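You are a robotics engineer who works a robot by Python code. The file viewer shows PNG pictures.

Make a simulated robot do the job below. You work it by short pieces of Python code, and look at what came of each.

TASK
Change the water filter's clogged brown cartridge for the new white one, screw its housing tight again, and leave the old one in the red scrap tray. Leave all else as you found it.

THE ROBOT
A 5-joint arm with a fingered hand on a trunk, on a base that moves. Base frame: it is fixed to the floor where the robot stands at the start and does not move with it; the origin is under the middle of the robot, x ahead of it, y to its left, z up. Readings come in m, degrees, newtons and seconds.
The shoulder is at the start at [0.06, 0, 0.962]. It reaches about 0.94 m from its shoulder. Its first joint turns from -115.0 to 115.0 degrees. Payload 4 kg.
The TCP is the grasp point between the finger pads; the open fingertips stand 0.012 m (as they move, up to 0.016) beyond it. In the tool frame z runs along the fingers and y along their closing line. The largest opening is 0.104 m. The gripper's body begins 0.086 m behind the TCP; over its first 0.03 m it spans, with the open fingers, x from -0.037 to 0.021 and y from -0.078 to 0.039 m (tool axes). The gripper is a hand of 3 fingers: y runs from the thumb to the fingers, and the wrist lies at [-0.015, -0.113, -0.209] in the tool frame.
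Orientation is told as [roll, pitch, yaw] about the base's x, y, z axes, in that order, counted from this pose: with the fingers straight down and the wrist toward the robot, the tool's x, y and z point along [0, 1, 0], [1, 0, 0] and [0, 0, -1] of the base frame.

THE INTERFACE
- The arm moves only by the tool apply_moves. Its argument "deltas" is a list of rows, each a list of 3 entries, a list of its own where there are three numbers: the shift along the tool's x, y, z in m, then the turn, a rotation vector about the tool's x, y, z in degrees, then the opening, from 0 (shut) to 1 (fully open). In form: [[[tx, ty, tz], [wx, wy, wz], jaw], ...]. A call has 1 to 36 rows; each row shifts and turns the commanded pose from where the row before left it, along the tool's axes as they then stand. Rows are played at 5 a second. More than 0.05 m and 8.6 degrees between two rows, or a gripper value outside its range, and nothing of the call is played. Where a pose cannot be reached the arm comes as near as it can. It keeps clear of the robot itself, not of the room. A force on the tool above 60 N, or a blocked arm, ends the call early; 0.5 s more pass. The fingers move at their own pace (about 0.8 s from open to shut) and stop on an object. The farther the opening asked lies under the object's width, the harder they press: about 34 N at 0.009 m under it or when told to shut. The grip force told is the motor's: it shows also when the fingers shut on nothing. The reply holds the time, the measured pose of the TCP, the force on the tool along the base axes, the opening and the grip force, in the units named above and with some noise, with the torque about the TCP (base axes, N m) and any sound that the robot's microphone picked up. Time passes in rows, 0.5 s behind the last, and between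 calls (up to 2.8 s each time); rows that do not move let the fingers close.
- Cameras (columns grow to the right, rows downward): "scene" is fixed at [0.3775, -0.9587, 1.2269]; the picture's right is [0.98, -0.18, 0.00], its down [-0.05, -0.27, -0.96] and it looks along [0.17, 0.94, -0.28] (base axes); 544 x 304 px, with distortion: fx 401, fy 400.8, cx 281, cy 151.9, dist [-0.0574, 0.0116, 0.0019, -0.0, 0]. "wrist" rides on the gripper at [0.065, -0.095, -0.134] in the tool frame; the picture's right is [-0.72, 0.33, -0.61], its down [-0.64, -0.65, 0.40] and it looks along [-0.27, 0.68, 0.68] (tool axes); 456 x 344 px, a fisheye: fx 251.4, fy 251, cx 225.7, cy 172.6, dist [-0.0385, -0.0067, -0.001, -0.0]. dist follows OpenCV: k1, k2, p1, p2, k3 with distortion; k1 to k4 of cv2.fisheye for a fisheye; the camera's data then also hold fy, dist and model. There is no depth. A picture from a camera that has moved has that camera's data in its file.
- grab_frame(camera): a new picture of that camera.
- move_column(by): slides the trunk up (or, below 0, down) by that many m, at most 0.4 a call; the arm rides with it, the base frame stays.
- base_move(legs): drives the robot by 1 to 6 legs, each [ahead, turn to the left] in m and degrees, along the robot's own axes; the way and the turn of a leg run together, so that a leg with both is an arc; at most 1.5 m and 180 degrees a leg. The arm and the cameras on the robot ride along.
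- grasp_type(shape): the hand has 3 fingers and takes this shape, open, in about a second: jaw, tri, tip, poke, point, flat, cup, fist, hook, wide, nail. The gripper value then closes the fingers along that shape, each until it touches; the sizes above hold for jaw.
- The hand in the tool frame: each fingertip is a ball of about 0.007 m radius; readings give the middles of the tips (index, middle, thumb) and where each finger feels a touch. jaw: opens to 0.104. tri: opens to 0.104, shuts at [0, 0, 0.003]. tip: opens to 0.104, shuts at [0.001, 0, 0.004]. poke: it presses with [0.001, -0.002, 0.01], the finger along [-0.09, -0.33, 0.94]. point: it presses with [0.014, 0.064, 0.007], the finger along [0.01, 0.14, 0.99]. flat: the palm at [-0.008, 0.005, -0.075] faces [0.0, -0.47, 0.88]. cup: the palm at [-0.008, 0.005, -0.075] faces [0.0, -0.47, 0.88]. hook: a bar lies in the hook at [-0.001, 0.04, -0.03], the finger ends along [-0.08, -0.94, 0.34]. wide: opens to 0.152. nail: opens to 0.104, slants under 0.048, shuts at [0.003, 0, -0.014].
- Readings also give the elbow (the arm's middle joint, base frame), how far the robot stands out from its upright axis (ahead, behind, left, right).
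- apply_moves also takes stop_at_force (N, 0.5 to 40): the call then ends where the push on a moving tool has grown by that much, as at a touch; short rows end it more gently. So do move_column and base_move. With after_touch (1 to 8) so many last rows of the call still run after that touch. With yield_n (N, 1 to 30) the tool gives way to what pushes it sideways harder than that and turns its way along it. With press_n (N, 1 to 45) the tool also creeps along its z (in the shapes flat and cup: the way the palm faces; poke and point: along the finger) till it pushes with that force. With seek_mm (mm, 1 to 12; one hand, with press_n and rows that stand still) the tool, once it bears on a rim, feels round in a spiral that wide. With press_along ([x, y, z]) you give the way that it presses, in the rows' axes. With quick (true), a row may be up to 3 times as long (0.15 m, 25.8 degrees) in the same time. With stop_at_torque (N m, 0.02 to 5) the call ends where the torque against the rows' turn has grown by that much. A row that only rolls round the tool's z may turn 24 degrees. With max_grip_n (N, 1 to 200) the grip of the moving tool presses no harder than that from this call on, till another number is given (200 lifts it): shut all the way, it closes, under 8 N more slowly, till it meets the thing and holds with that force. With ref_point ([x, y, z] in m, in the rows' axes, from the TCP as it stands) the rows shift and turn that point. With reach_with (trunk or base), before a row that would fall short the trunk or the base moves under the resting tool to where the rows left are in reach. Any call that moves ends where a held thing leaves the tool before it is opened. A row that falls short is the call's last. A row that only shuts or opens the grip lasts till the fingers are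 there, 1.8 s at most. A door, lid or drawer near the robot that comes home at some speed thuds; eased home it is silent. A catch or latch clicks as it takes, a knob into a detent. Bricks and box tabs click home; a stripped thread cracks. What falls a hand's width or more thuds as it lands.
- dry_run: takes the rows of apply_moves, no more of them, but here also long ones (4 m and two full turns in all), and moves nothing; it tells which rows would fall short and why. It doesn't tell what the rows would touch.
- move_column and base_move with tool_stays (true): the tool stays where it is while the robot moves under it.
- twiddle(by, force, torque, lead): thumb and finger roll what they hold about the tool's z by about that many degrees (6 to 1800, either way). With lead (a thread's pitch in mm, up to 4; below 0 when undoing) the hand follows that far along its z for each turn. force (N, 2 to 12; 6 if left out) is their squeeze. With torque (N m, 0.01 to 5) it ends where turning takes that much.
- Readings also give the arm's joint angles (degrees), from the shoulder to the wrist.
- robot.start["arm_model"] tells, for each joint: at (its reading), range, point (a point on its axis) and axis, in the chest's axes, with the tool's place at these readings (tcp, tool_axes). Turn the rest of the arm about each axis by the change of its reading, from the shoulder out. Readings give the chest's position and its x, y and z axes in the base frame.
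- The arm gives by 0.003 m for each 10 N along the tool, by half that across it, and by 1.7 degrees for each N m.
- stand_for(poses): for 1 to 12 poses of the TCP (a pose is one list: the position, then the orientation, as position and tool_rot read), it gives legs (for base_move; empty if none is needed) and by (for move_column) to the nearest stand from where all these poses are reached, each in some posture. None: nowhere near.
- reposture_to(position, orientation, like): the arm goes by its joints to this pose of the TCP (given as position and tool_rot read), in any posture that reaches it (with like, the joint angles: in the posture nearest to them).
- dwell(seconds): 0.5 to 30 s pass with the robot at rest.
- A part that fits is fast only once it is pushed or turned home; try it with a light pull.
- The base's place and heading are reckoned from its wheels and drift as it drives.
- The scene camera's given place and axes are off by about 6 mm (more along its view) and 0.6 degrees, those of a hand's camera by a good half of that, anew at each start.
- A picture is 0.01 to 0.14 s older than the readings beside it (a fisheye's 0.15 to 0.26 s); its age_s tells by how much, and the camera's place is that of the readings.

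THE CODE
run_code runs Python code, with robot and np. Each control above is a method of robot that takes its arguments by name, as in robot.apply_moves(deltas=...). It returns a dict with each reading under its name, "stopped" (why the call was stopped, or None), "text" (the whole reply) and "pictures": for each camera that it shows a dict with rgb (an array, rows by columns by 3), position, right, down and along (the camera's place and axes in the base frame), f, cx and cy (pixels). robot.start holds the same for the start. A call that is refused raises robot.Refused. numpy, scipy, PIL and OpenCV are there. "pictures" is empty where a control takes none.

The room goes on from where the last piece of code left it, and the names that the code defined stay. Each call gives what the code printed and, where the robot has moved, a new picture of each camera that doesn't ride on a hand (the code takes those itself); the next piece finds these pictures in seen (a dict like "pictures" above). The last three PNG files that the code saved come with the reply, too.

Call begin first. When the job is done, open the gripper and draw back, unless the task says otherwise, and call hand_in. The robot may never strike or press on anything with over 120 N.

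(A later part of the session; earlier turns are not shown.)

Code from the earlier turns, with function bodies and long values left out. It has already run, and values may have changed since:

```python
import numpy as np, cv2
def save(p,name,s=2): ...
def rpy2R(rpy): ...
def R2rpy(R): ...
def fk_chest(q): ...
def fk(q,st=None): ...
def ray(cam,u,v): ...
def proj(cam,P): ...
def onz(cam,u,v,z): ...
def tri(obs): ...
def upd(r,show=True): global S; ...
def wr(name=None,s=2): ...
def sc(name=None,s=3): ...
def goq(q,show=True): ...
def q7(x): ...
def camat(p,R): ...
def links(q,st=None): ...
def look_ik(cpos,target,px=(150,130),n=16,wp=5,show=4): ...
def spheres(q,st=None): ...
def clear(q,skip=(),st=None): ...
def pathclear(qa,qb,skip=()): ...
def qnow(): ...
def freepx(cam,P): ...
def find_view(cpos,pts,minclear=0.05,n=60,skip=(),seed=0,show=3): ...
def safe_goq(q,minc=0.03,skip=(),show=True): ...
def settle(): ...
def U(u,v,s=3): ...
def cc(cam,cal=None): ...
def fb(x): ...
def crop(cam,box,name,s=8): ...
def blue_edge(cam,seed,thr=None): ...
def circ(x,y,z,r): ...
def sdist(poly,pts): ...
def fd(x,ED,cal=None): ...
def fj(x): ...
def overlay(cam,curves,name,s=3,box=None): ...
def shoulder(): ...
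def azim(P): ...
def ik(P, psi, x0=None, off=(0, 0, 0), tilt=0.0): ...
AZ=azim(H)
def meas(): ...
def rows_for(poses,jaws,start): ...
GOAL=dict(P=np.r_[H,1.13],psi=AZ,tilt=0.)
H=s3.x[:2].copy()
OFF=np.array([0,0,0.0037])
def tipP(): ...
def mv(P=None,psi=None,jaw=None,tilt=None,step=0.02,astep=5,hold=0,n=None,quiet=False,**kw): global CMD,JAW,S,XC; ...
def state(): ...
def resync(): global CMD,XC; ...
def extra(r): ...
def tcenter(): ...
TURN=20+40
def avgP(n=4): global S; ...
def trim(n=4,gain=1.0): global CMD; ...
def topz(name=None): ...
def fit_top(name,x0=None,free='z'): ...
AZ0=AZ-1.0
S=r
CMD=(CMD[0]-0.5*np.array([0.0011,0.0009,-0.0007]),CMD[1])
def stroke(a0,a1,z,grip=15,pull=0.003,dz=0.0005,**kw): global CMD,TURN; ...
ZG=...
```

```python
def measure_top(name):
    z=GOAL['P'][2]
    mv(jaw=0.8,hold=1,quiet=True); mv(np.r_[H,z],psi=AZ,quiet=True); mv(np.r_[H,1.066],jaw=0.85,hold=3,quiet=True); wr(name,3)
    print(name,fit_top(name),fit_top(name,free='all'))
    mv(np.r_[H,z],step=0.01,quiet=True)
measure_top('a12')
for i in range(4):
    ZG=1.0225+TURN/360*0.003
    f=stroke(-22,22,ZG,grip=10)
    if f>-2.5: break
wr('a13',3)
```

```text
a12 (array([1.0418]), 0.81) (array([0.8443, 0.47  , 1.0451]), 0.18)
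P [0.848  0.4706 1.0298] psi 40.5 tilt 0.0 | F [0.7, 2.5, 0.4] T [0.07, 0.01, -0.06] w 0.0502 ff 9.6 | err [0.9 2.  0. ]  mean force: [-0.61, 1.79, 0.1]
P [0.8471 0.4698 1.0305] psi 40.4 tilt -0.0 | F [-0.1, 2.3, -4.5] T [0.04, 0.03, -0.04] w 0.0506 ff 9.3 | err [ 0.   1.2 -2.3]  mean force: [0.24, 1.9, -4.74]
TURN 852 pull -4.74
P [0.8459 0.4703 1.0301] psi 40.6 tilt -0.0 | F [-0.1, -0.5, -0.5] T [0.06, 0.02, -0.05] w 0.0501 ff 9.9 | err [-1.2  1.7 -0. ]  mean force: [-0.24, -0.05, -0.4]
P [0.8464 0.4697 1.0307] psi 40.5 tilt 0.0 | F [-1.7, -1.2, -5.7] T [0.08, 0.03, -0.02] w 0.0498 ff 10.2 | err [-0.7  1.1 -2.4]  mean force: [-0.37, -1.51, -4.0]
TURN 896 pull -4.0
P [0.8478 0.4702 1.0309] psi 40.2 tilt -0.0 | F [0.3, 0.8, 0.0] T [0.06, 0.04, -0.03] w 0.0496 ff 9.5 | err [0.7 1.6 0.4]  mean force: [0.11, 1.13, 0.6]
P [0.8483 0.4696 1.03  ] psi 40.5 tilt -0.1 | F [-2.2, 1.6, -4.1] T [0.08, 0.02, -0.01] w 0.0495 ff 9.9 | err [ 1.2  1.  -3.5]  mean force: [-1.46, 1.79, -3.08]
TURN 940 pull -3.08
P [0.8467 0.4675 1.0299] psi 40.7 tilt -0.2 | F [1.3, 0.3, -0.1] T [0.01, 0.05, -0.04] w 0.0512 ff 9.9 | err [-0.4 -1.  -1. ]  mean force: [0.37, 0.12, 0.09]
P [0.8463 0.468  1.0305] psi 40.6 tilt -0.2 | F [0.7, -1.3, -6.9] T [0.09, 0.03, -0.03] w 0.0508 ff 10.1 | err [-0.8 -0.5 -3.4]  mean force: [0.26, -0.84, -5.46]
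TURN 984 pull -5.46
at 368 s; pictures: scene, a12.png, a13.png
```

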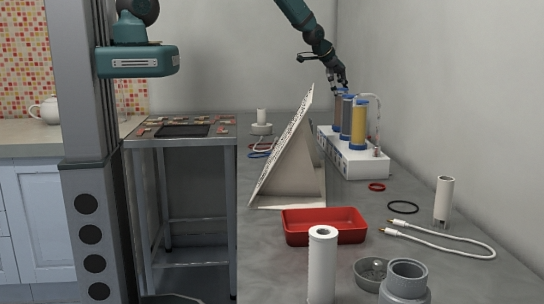

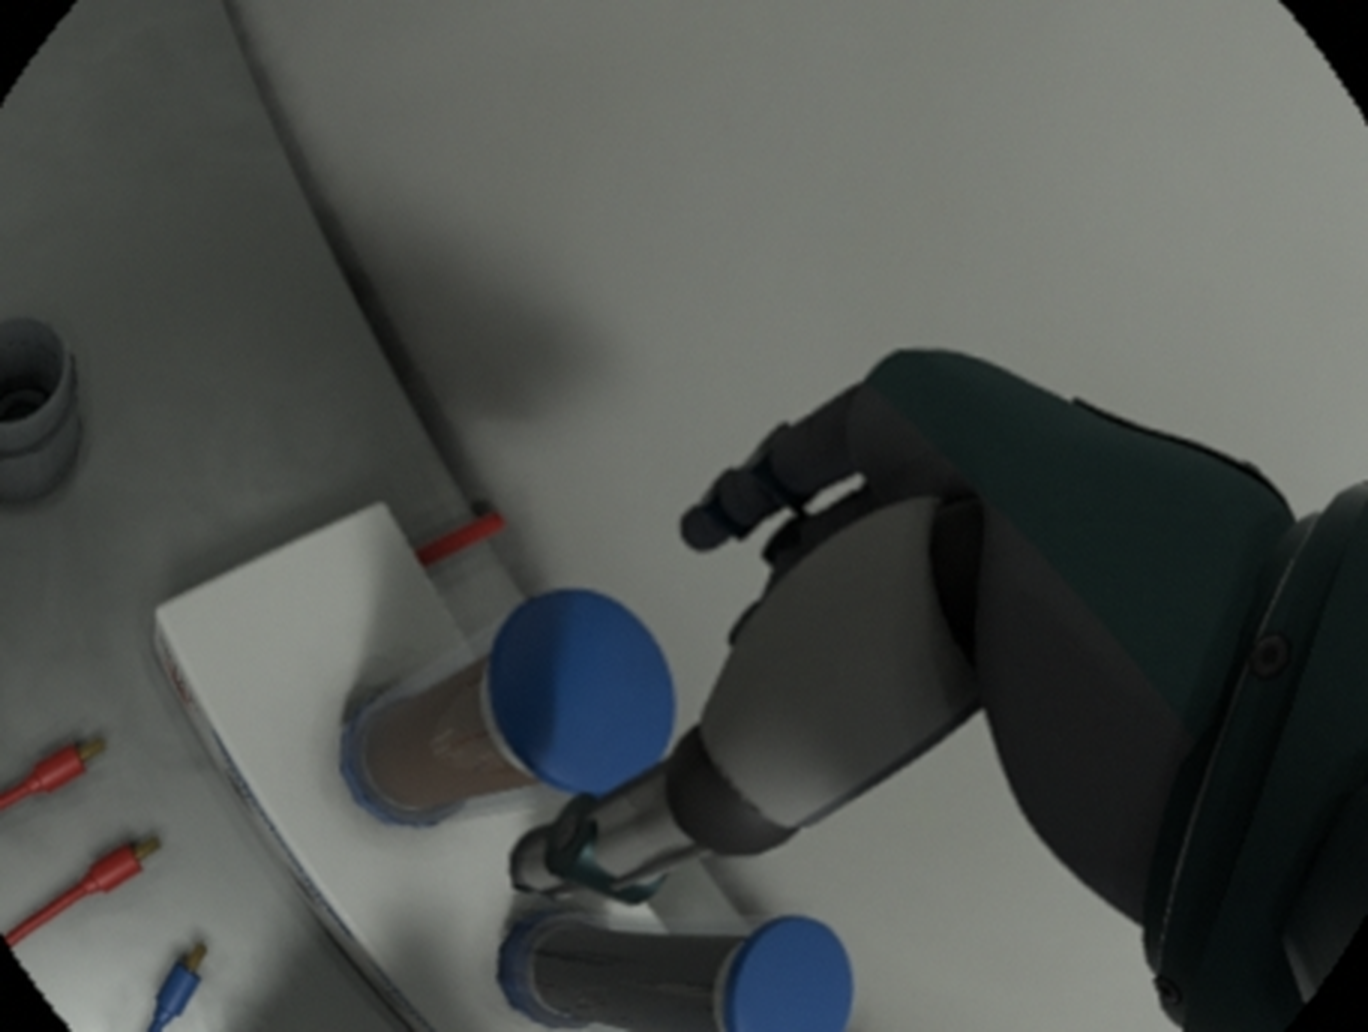

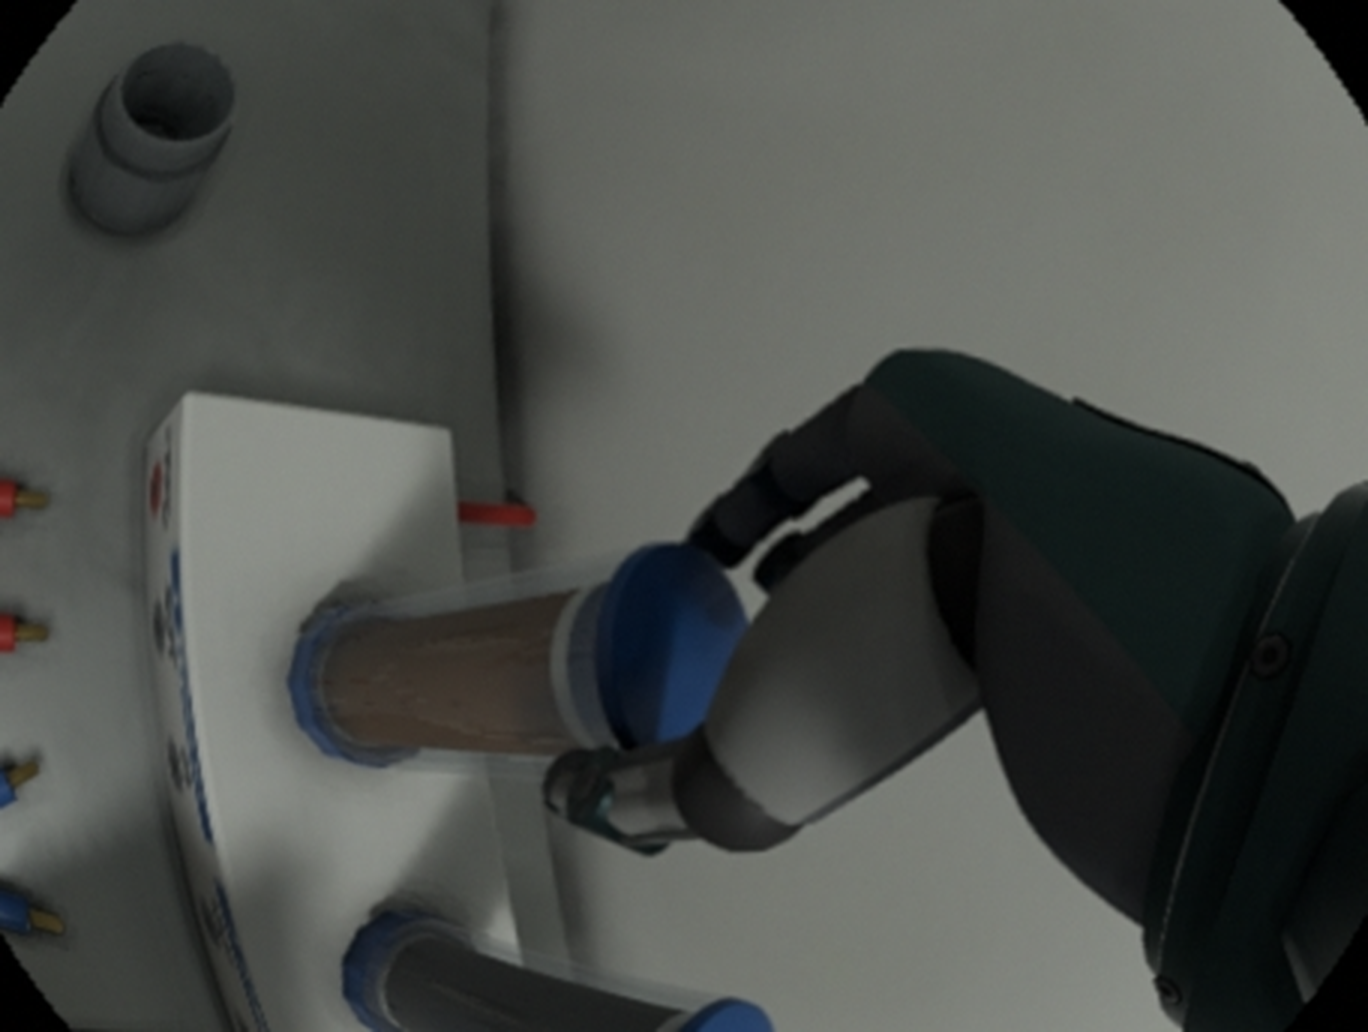

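```python
for i in range(4):
    ZG=1.0225+TURN/360*0.003
    f=stroke(-22,22,ZG,grip=10)
    if f>-2.5: break
wr('a14',3)
```

```text
P [0.8468 0.4689 1.0311] psi 40.5 tilt -0.1 | F [2.0, 0.1, 0.7] T [0.06, 0.05, -0.06] w 0.0496 ff 10.0 | err [-0.3  0.4 -0.1]  mean force: [2.41, 0.74, 0.01]
P [0.8469 0.468  1.0319] psi 40.5 tilt -0.1 | F [3.7, 0.1, -3.8] T [0.04, 0.0, -0.02] w 0.0499 ff 9.6 | err [-0.2 -0.6 -2.3]  mean force: [3.61, 0.4, -3.8]
TURN 1028 pull -3.8
P [0.8479 0.4689 1.0313] psi 40.6 tilt 0.0 | F [1.2, 0.8, 0.9] T [0.07, 0.06, -0.06] w 0.0499 ff 10.4 | err [ 0.8  0.3 -0.3]  mean force: [1.67, 1.41, 0.39]
P [0.8468 0.4709 1.0309] psi 40.4 tilt -0.0 | F [1.3, 0.8, -5.0] T [0.12, -0.03, -0.03] w 0.0498 ff 10.2 | err [-0.3  2.3 -3.7]  mean force: [2.49, 0.47, -3.91]
TURN 1072 pull -3.91
P [0.8477 0.4685 1.0306] psi 40.4 tilt -0.1 | F [-0.2, 0.1, 0.9] T [0.06, 0.03, -0.02] w 0.0505 ff 10.0 | err [ 0.6 -0.1 -1.4]  mean force: [0.44, 0.32, 0.84]
P [0.8465 0.4682 1.0337] psi 40.4 tilt -0.1 | F [0.1, 0.0, -2.0] T [0.06, 0.03, 0.02] w 0.0507 ff 9.7 | err [-0.6 -0.4 -1.3]  mean force: [-0.22, 0.64, -1.43]
TURN 1116 pull -1.43
at 400 s; pictures: scene, a14.png
```

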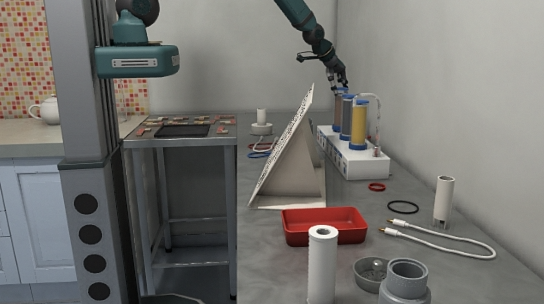

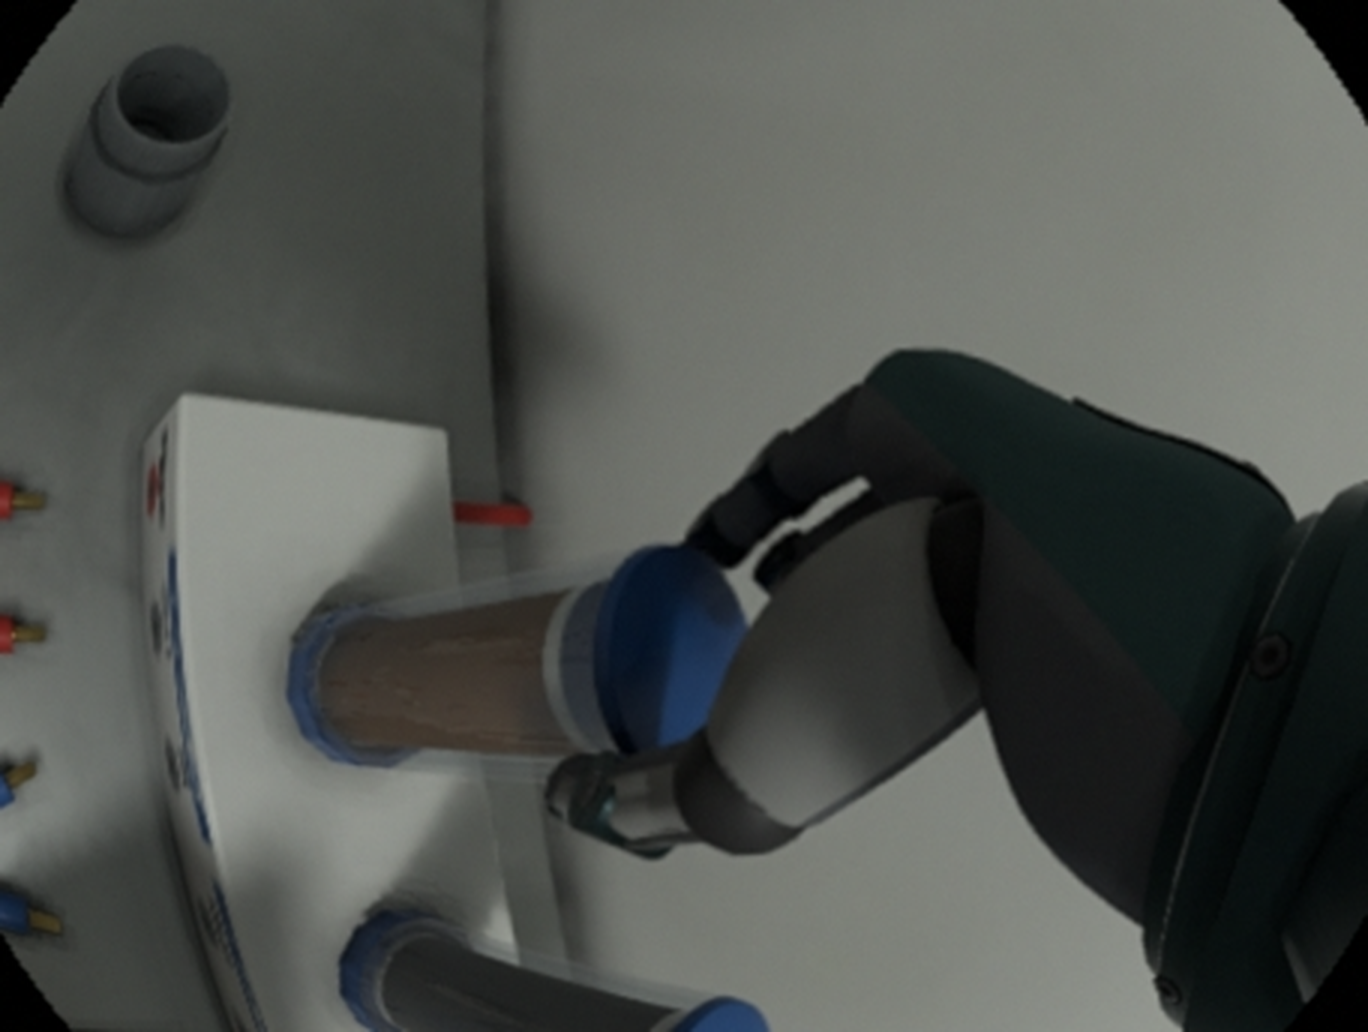

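```python
z=GOAL['P'][2]
mv(jaw=0.8,hold=2); mv(np.r_[H,z],psi=AZ0,quiet=True); mv(np.r_[H,1.072],jaw=0.85,hold=3); wr('a15',3)
print(fit_top('a15'),fit_top('a15',free='all'))
mv(np.r_[H,1.10],quiet=True)
upd(robot.grasp_type(shape='tri'),False); JAW=1.0
mv(np.r_[H,1.072],jaw=0.85,hold=1); print(trim(gain=0.8)); mv(hold=1)
mv(np.r_[H,1.030],step=0.005,stop_at_force=5); print(trim(gain=0.6)); mv(jaw=0.62,hold=2)
mv(jaw=0,hold=4,max_grip_n=15); print(S['touch'],tcenter()); wr('a16',3)
```

```text
P [0.8462 0.4686 1.0312] psi 40.5 tilt 0.0 | F [-0.1, 0.7, -0.2] T [-0.02, -0.01, -0.02] w 0.0850 ff 0.1 | err [-0.9 -0.  -0.8]  mean force: [0.18, 0.24, 0.4]
P [0.8462 0.4682 1.0724] psi 17.7 tilt -0.0 | F [-0.4, 0.2, 0.6] T [-0.01, 0.02, 0.01] w 0.0900 ff 0.1 | err [-0.9 -0.9  0.4]  mean force: [-0.2, -0.24, -0.11]
(array([1.0444]), 0.68) (array([0.8443, 0.4692, 1.0481]), 0.15)
P [0.8473 0.4682 1.0712] psi 17.7 tilt 0.0 | F [-0.1, 0.5, -0.3] T [0.0, 0.01, 0.01] w 0.0899 ff 0.0 | err [ 0.2 -0.9 -0.8] 
[ 0.2 -0.9 -0.6]
P [0.8475 0.4694 1.0704] psi 17.7 tilt 0.1 | F [0.3, 0.0, 0.0] T [0.0, 0.01, -0.01] w 0.0899 ff 0.0 | err [ 0.4  0.3 -1.6] 
P [0.8474 0.4686 1.0298] psi 17.7 tilt -0.0 | F [-0.1, 0.4, -0.5] T [-0.04, 0.0, -0.01] w 0.0899 ff 0.1 | err [ 0.3 -0.5 -0.2] 
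[ 0.3 -0.4 -0.4]
P [0.8474 0.4687 1.0295] psi 17.7 tilt 0.1 | F [0.7, -0.8, 0.4] T [-0.01, -0.01, 0.02] w 0.0646 ff 0.0 | err [ 0.3 -0.4 -0.5]  mean force: [0.26, -0.38, -0.44]
P [0.8474 0.4687 1.0295] psi 17.7 tilt -0.0 | F [-0.3, -0.2, 0.8] T [-0.04, 0.01, 0.0] w 0.0481 ff 14.8 | err [ 0.3 -0.4 -0.5]  mean force: [-0.2, -0.11, 0.01]
[[0.0078, 0.0269, 0.0046], [-0.0077, 0.0272, 0.0043], [0.0012, -0.0276, 0.0033]] (array([0.8478, 0.4682]), array([1.0286, 1.0289, 1.0299]))
at 417 s; pictures: scene, a15.png, a16.png
```

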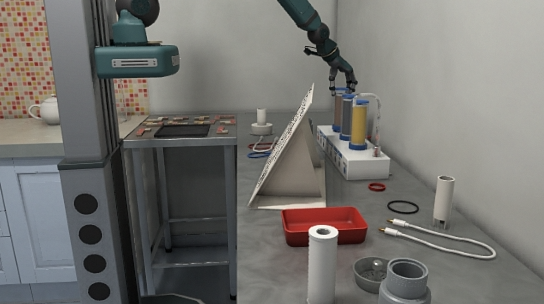

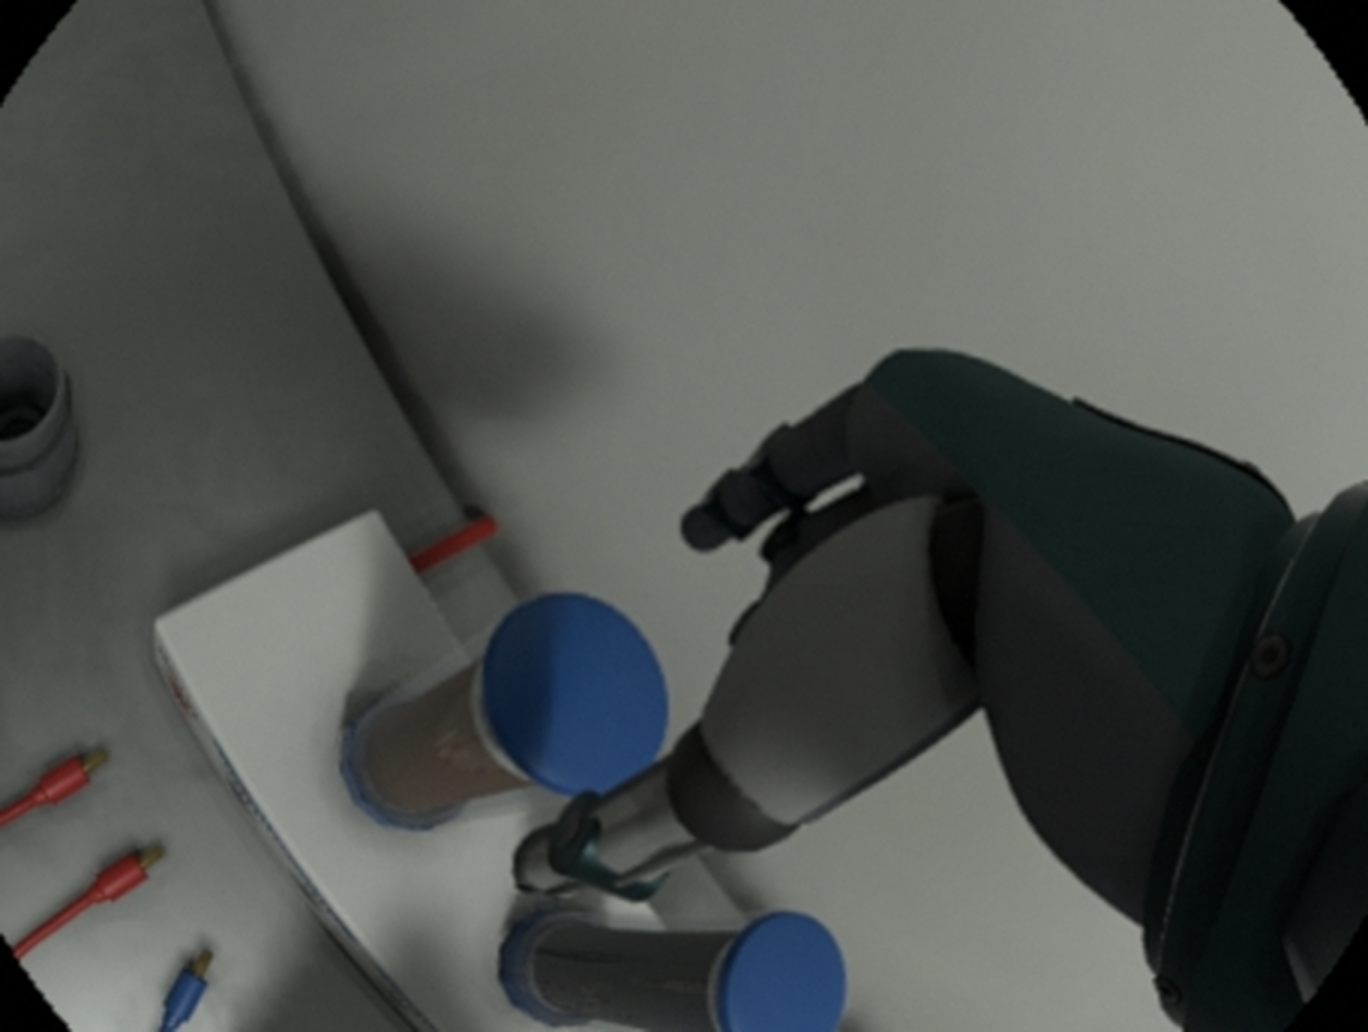

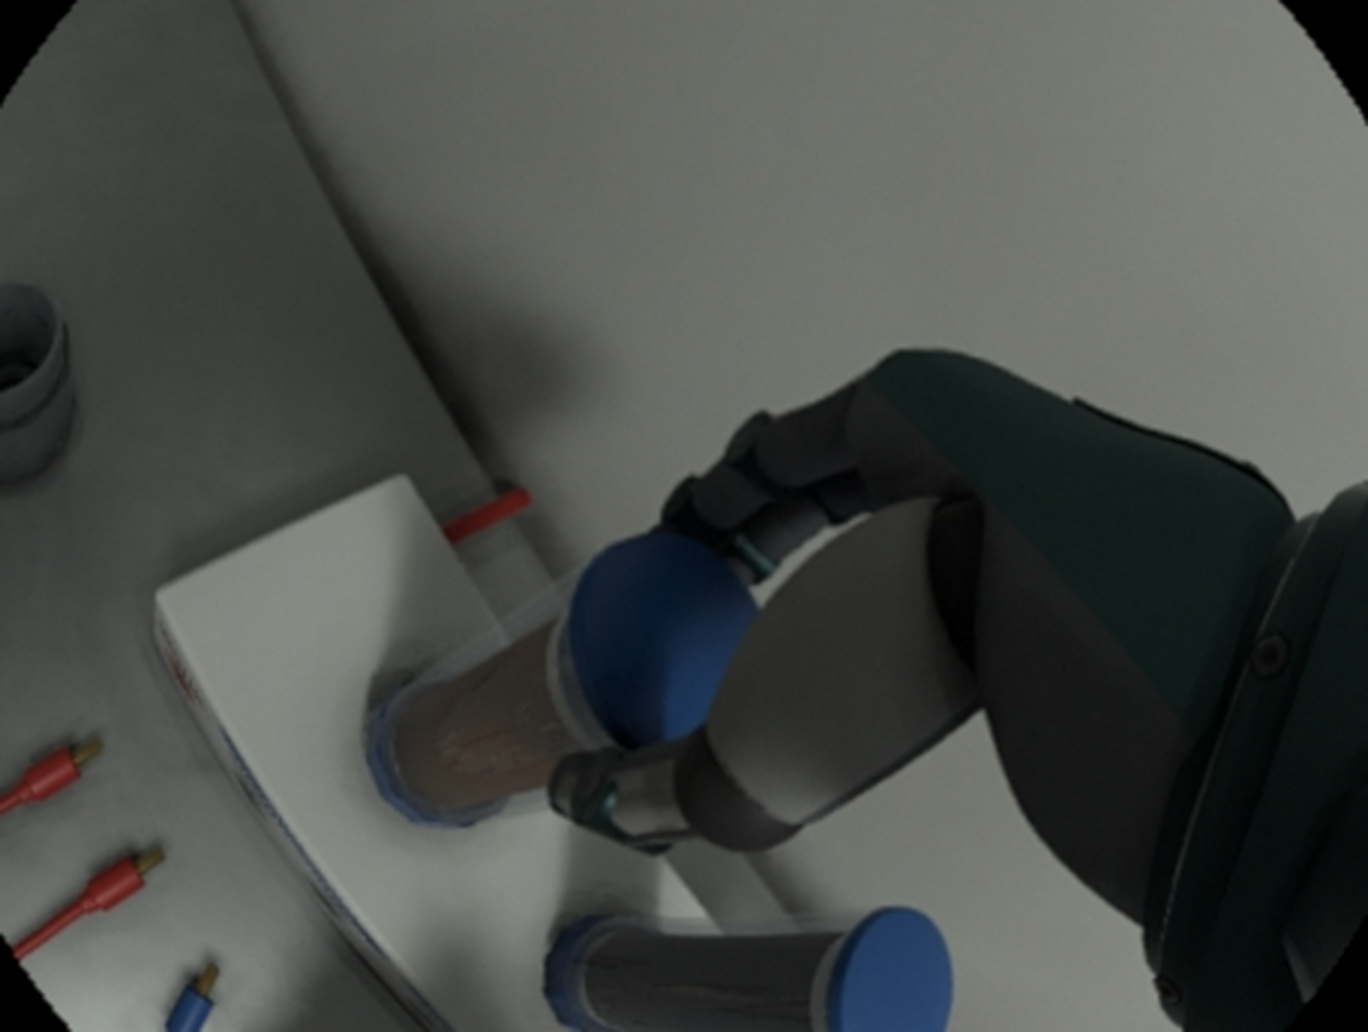

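```python
r=mv(np.r_[H,1.036],step=0.002,hold=3,stop_at_force=5)
if not r['stopped']:
    r=mv(np.r_[H,1.06],step=0.004,hold=3,stop_at_force=5); wr('b1',3)
if not r['stopped']:
    r=mv(np.r_[H,1.11],step=0.005,hold=3,stop_at_force=5); wr('b2',3)
```

```text
P [0.8479 0.4694 1.035 ] psi 17.7 tilt -0.0 | F [0.5, 0.0, -1.2] T [0.0, 0.0, 0.01] w 0.0479 ff 15.1 | err [ 0.8  0.3 -1. ]  mean force: [-0.43, 0.39, -1.09]
P [0.8469 0.4711 1.0594] psi 17.7 tilt -0.0 | F [0.4, -0.1, -1.6] T [0.01, 0.03, 0.01] w 0.0478 ff 15.1 | err [-0.2  2.  -0.6]  mean force: [-0.17, -0.08, -0.88]
P [0.8466 0.4698 1.1103] psi 17.7 tilt -0.0 | F [0.0, 0.9, -1.9] T [0.02, 0.02, 0.03] w 0.0478 ff 14.9 | err [-0.5  0.7  0.3]  mean force: [0.17, 0.2, -1.18]
at 423 s; pictures: scene, b1.png, b2.png
```

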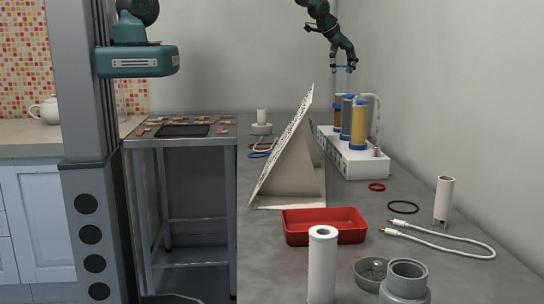

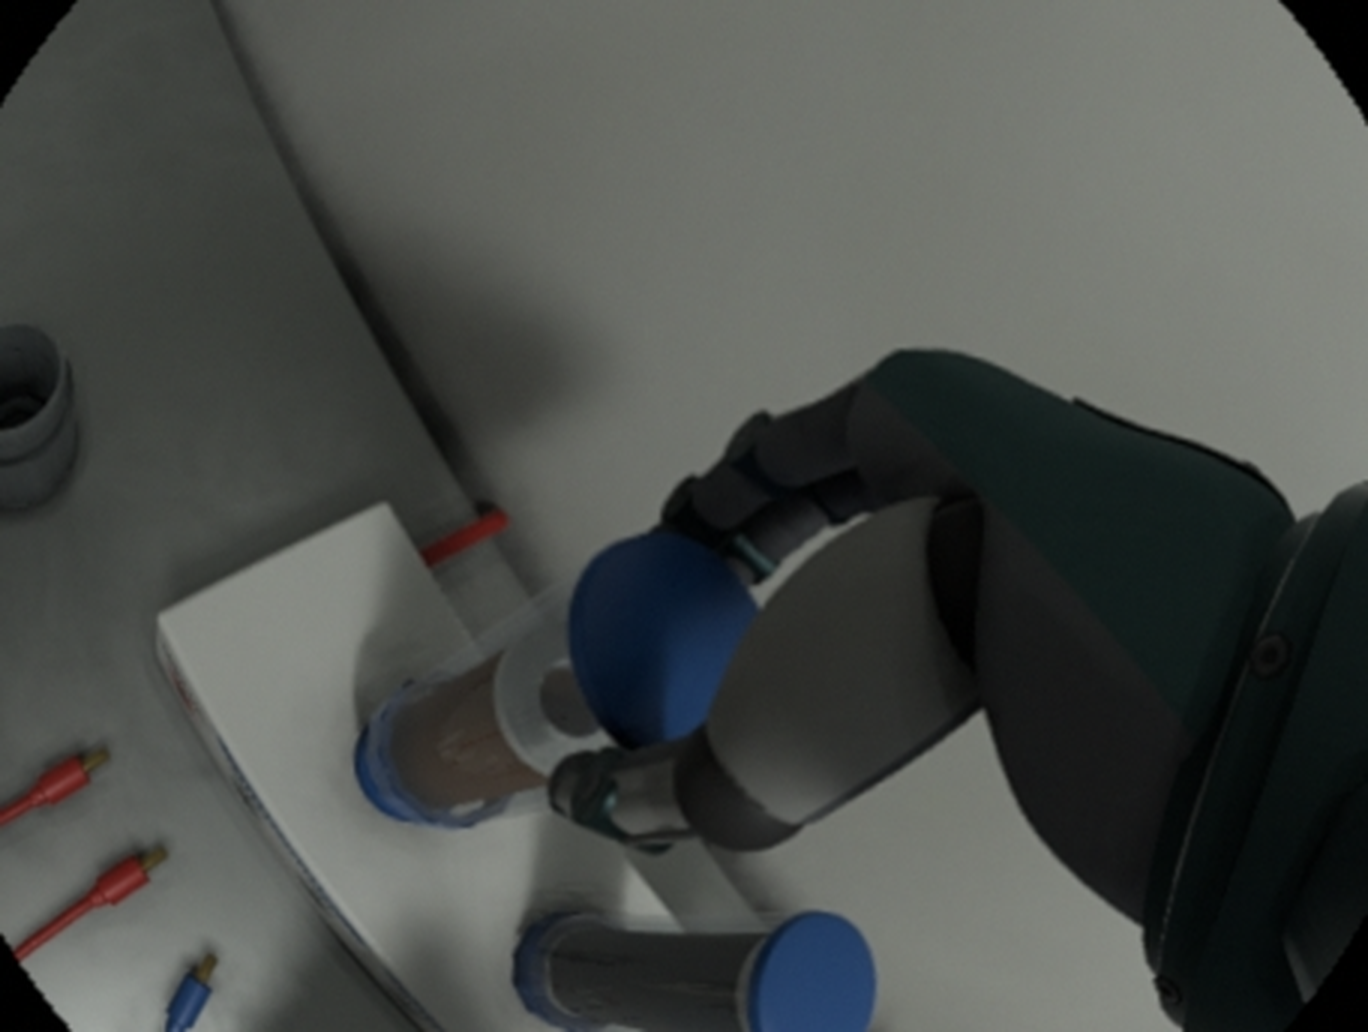

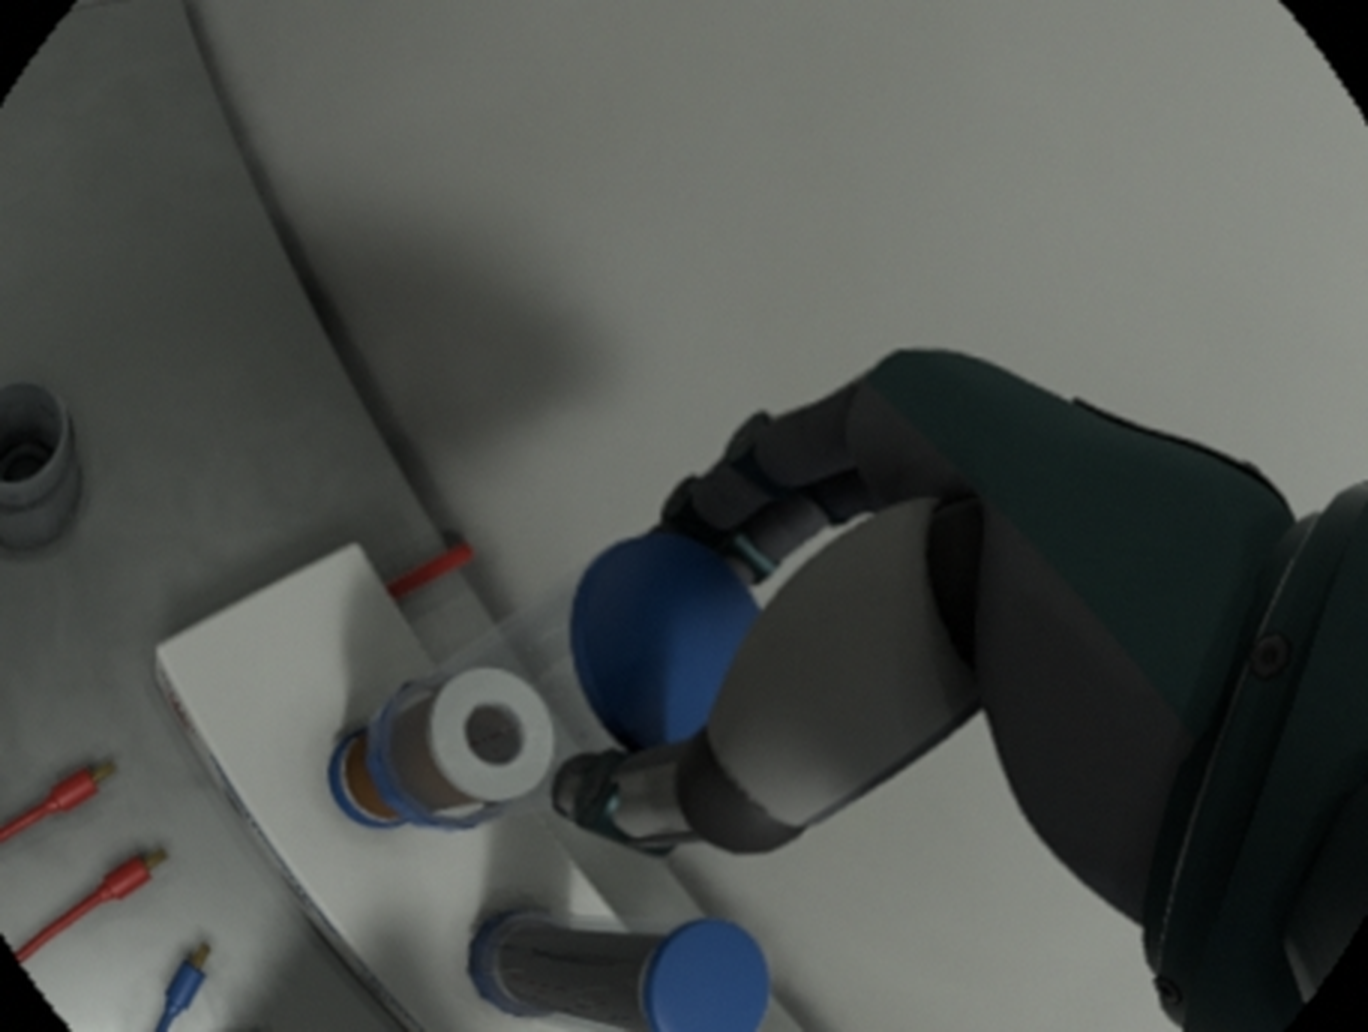

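```python
def psi_v(P):
    P=np.array(P,float); a=azim(P); 
    def g(psi):
        x=ik(P,psi,None,off=OFF); return fk(q7(x))[1][2,0]
    g0,g1=g(a),g(a-2); return a-2*g0/(g0-g1)
def mvv(P,step=0.02,**kw):
    # upright move, split in short straight legs
    P=np.array(P,float); P0=GOAL['P'].copy(); L=np.linalg.norm((P-P0)[:2]); k=int(max(1,np.ceil(L/0.12)))
    for i in range(1,k+1):
        Pi=P0+(P-P0)*i/k
        kk=dict(kw); 
        if i<k: kk.pop('hold',None); kk['quiet']=True
        r=mv(Pi,psi=psi_v(Pi),step=step,astep=3,**kk)
        if r['stopped']: break
    return r
print(psi_v(np.r_[H,1.1]),AZ0)
r=mv(np.r_[H,1.165],step=0.005,hold=3,stop_at_force=5); wr('b3',3)
r=mv(np.r_[H,1.205],step=0.005,hold=3,stop_at_force=5); wr('b4',3)
PARK=np.array([0.72,0.635])
for z in (1.2,0.96): print(clear(q7(ik(np.r_[PARK,z],psi_v(np.r_[PARK,z]),off=OFF))))
mvv(np.r_[PARK,1.205],step=0.012,hold=3); wr('b5',3)
```

```text
17.23924618218329 17.414450157561692
P [0.8461 0.4699 1.1649] psi 17.7 tilt -0.0 | F [0.3, 0.5, -0.7] T [-0.02, -0.01, -0.02] w 0.0478 ff 15.3 | err [-1.   0.8 -0.1]  mean force: [0.07, -0.1, -1.16]
P [0.8464 0.4719 1.2053] psi 17.7 tilt -0.1 | F [-0.1, 0.3, -1.0] T [-0.01, -0.03, 0.0] w 0.0478 ff 15.0 | err [-0.7  2.8  0.3]  mean force: [0.24, 0.01, -0.9]
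[('brown', (0.228, 'h0')), ('wall', (0.238, 'h2')), ('sign', (0.287, 'h1'))]
[('cup', (0.062, 'h0')), ('box', (0.105, 'h0')), ('brown', (0.136, 'h6'))]
P [0.7178 0.6363 1.2048] psi 34.7 tilt -0.1 | F [0.4, -0.6, -1.0] T [-0.02, -0.01, -0.02] w 0.0477 ff 15.2 | err [-2.2  1.3 -0.2]  mean force: [-0.08, -0.24, -1.14]
at 433 s; pictures: scene, b3.png, b4.png, b5.png
```

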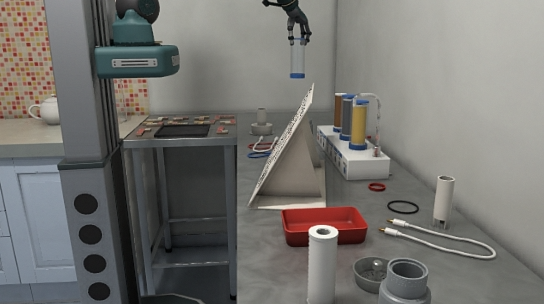

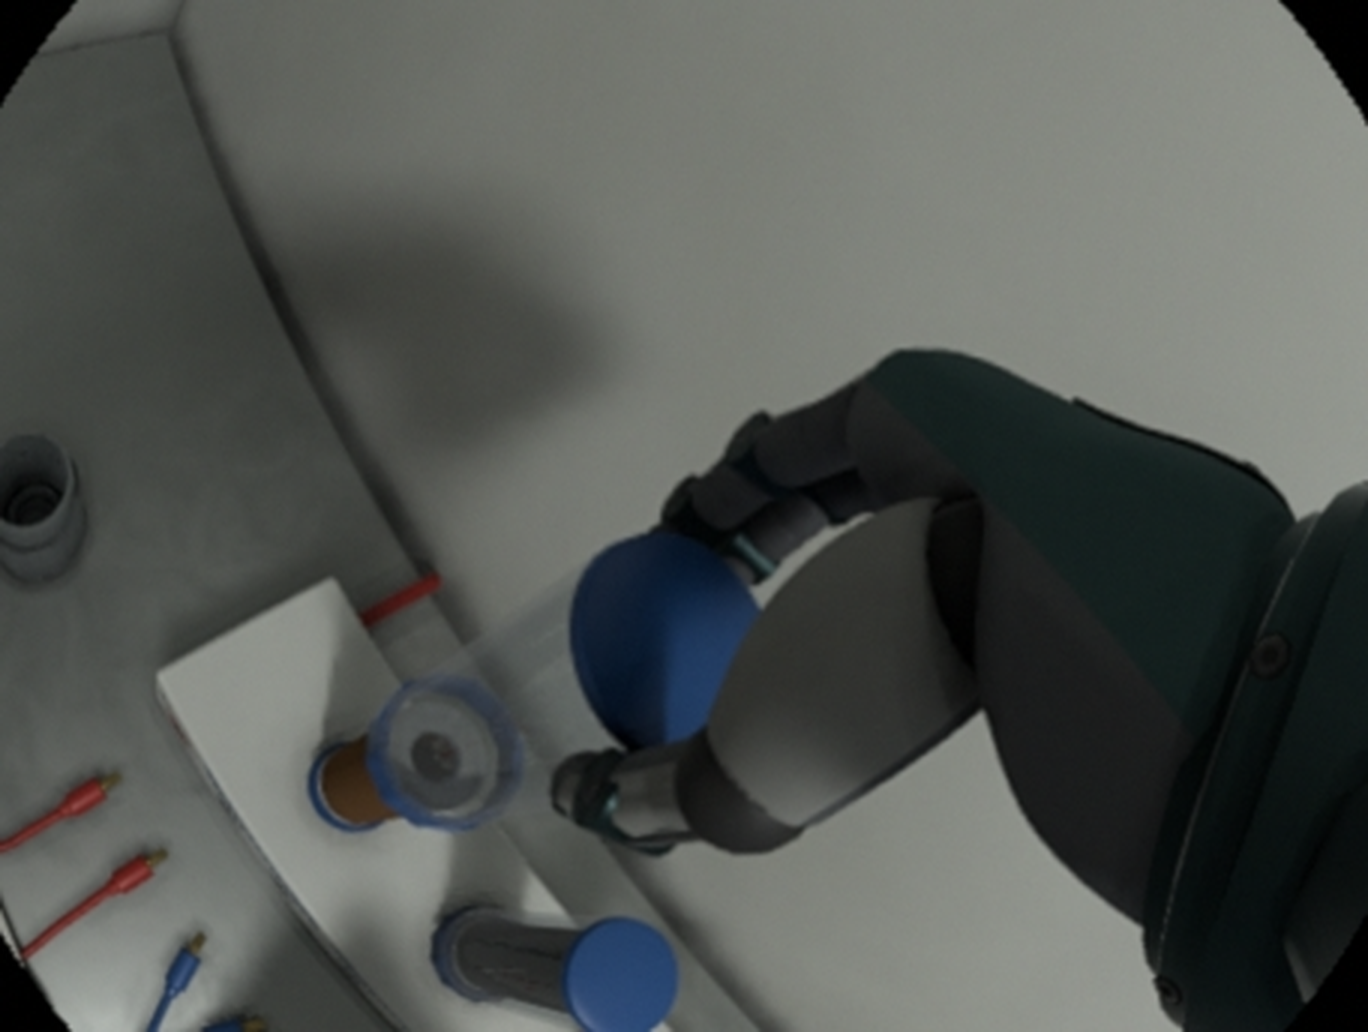

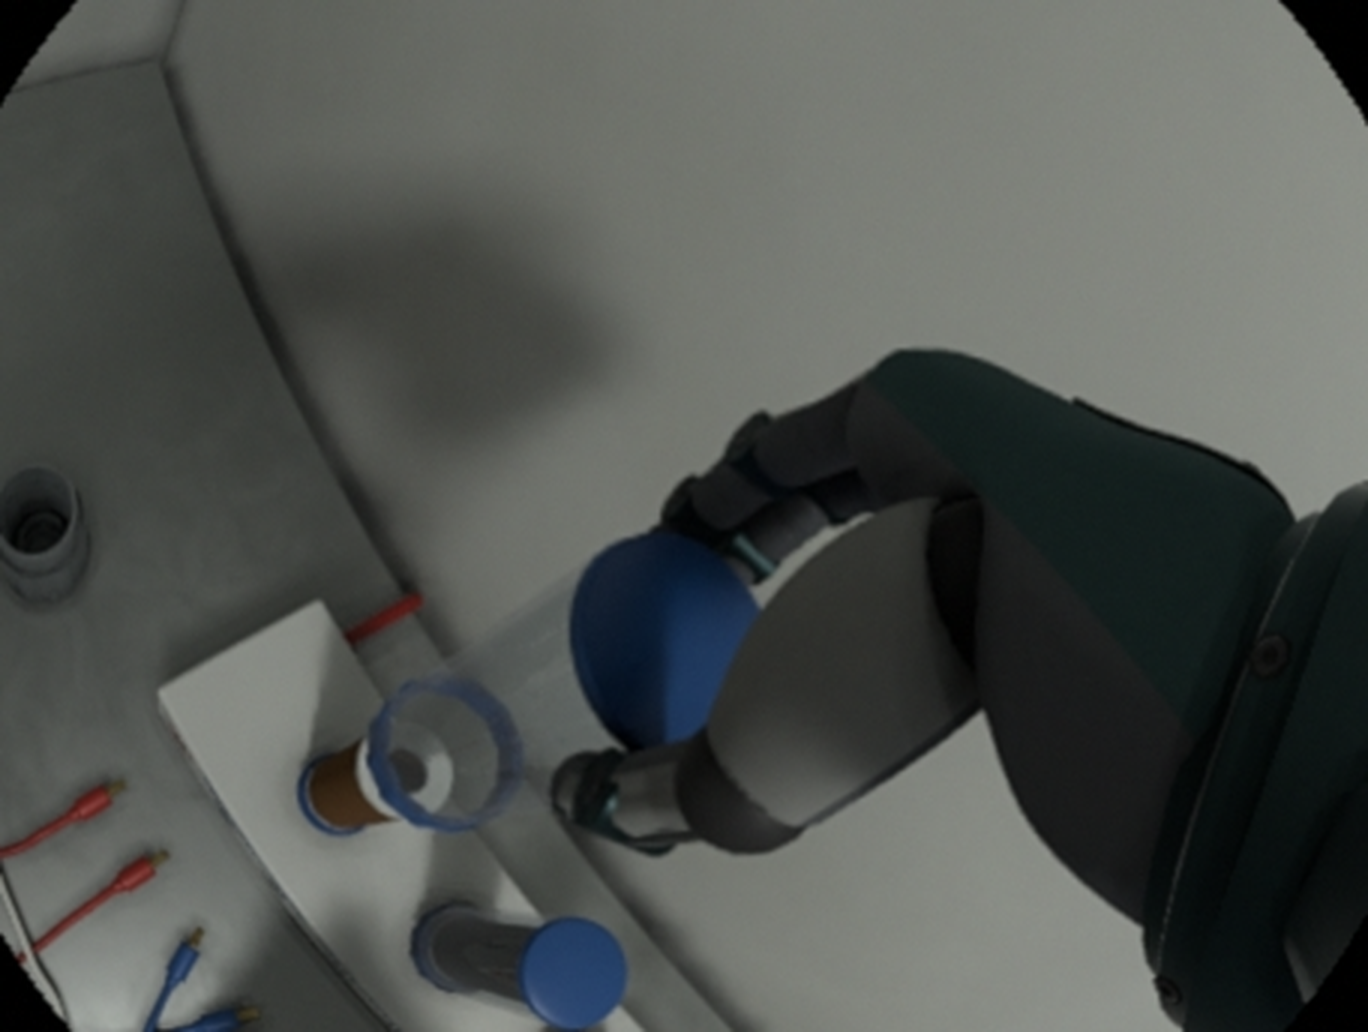

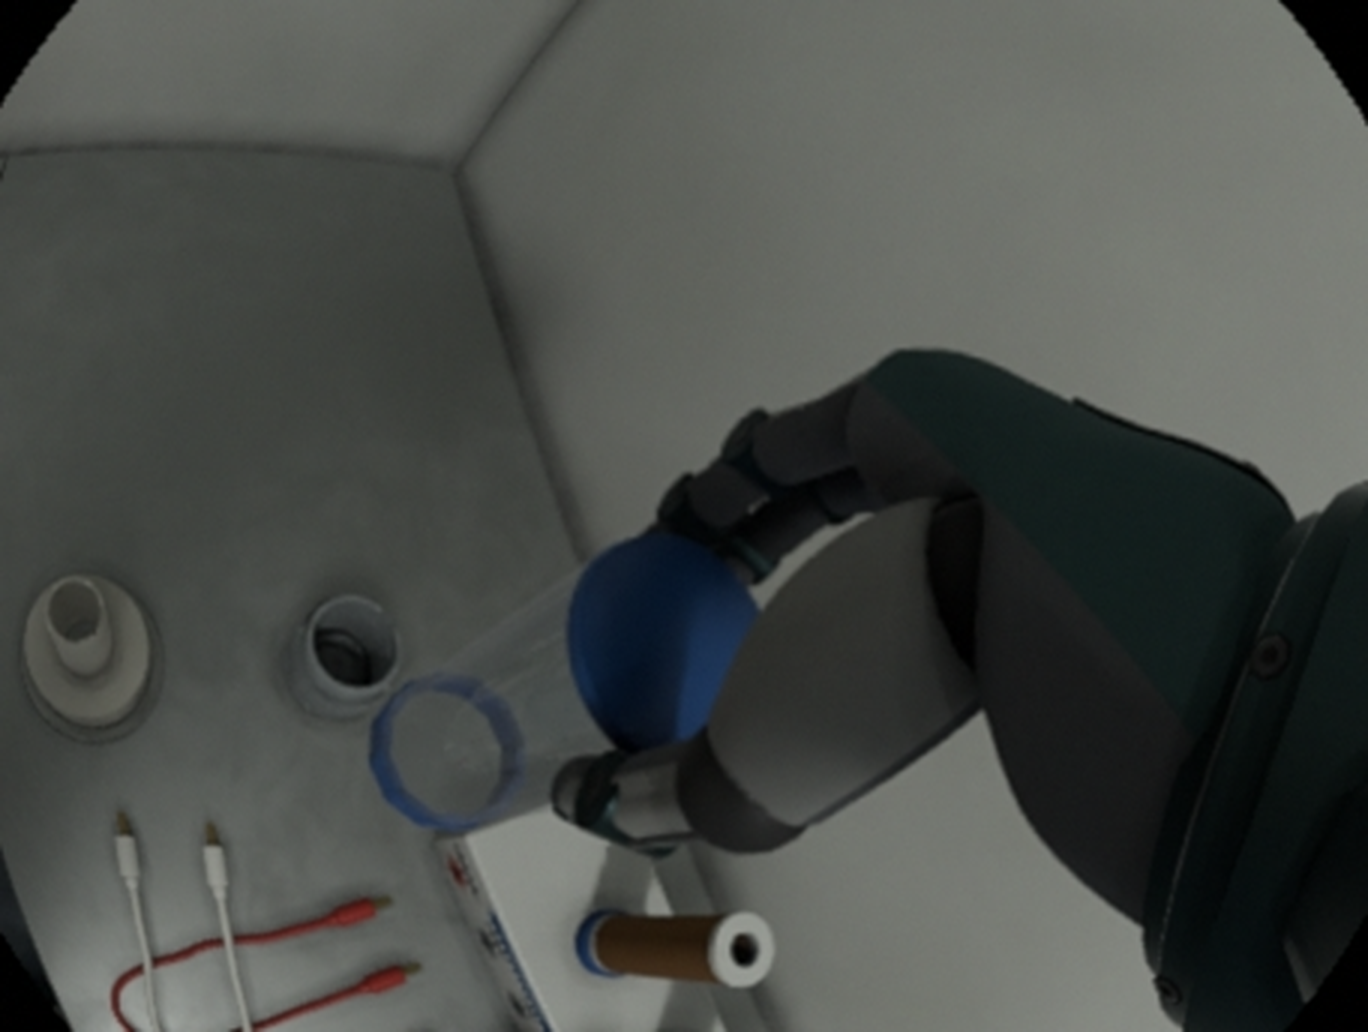

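```python
mvv(np.r_[PARK,1.0],step=0.015,hold=2); print(trim(gain=0.7))
mvv(np.r_[PARK,0.975],step=0.004,hold=3,stop_at_force=4); wr('b6',3)
```

```text
P [0.72   0.6341 1.0007] psi 34.6 tilt -0.1 | F [-0.3, 0.1, -1.0] T [-0.03, -0.02, -0.02] w 0.0480 ff 14.9 | err [-0.  -0.9  0.7]  mean force: [-0.02, -0.36, -1.12]
[-0.1 -0.9  0.7]
P [0.72   0.6364 0.9729] psi 34.7 tilt -0.1 | F [-0.2, -0.1, -1.4] T [0.0, -0.03, 0.06] w 0.0480 ff 15.2 | err [-0.   1.4 -2.1]  mean force: [0.07, -0.17, -0.76]
at 441 s; pictures: scene, b6.png
```

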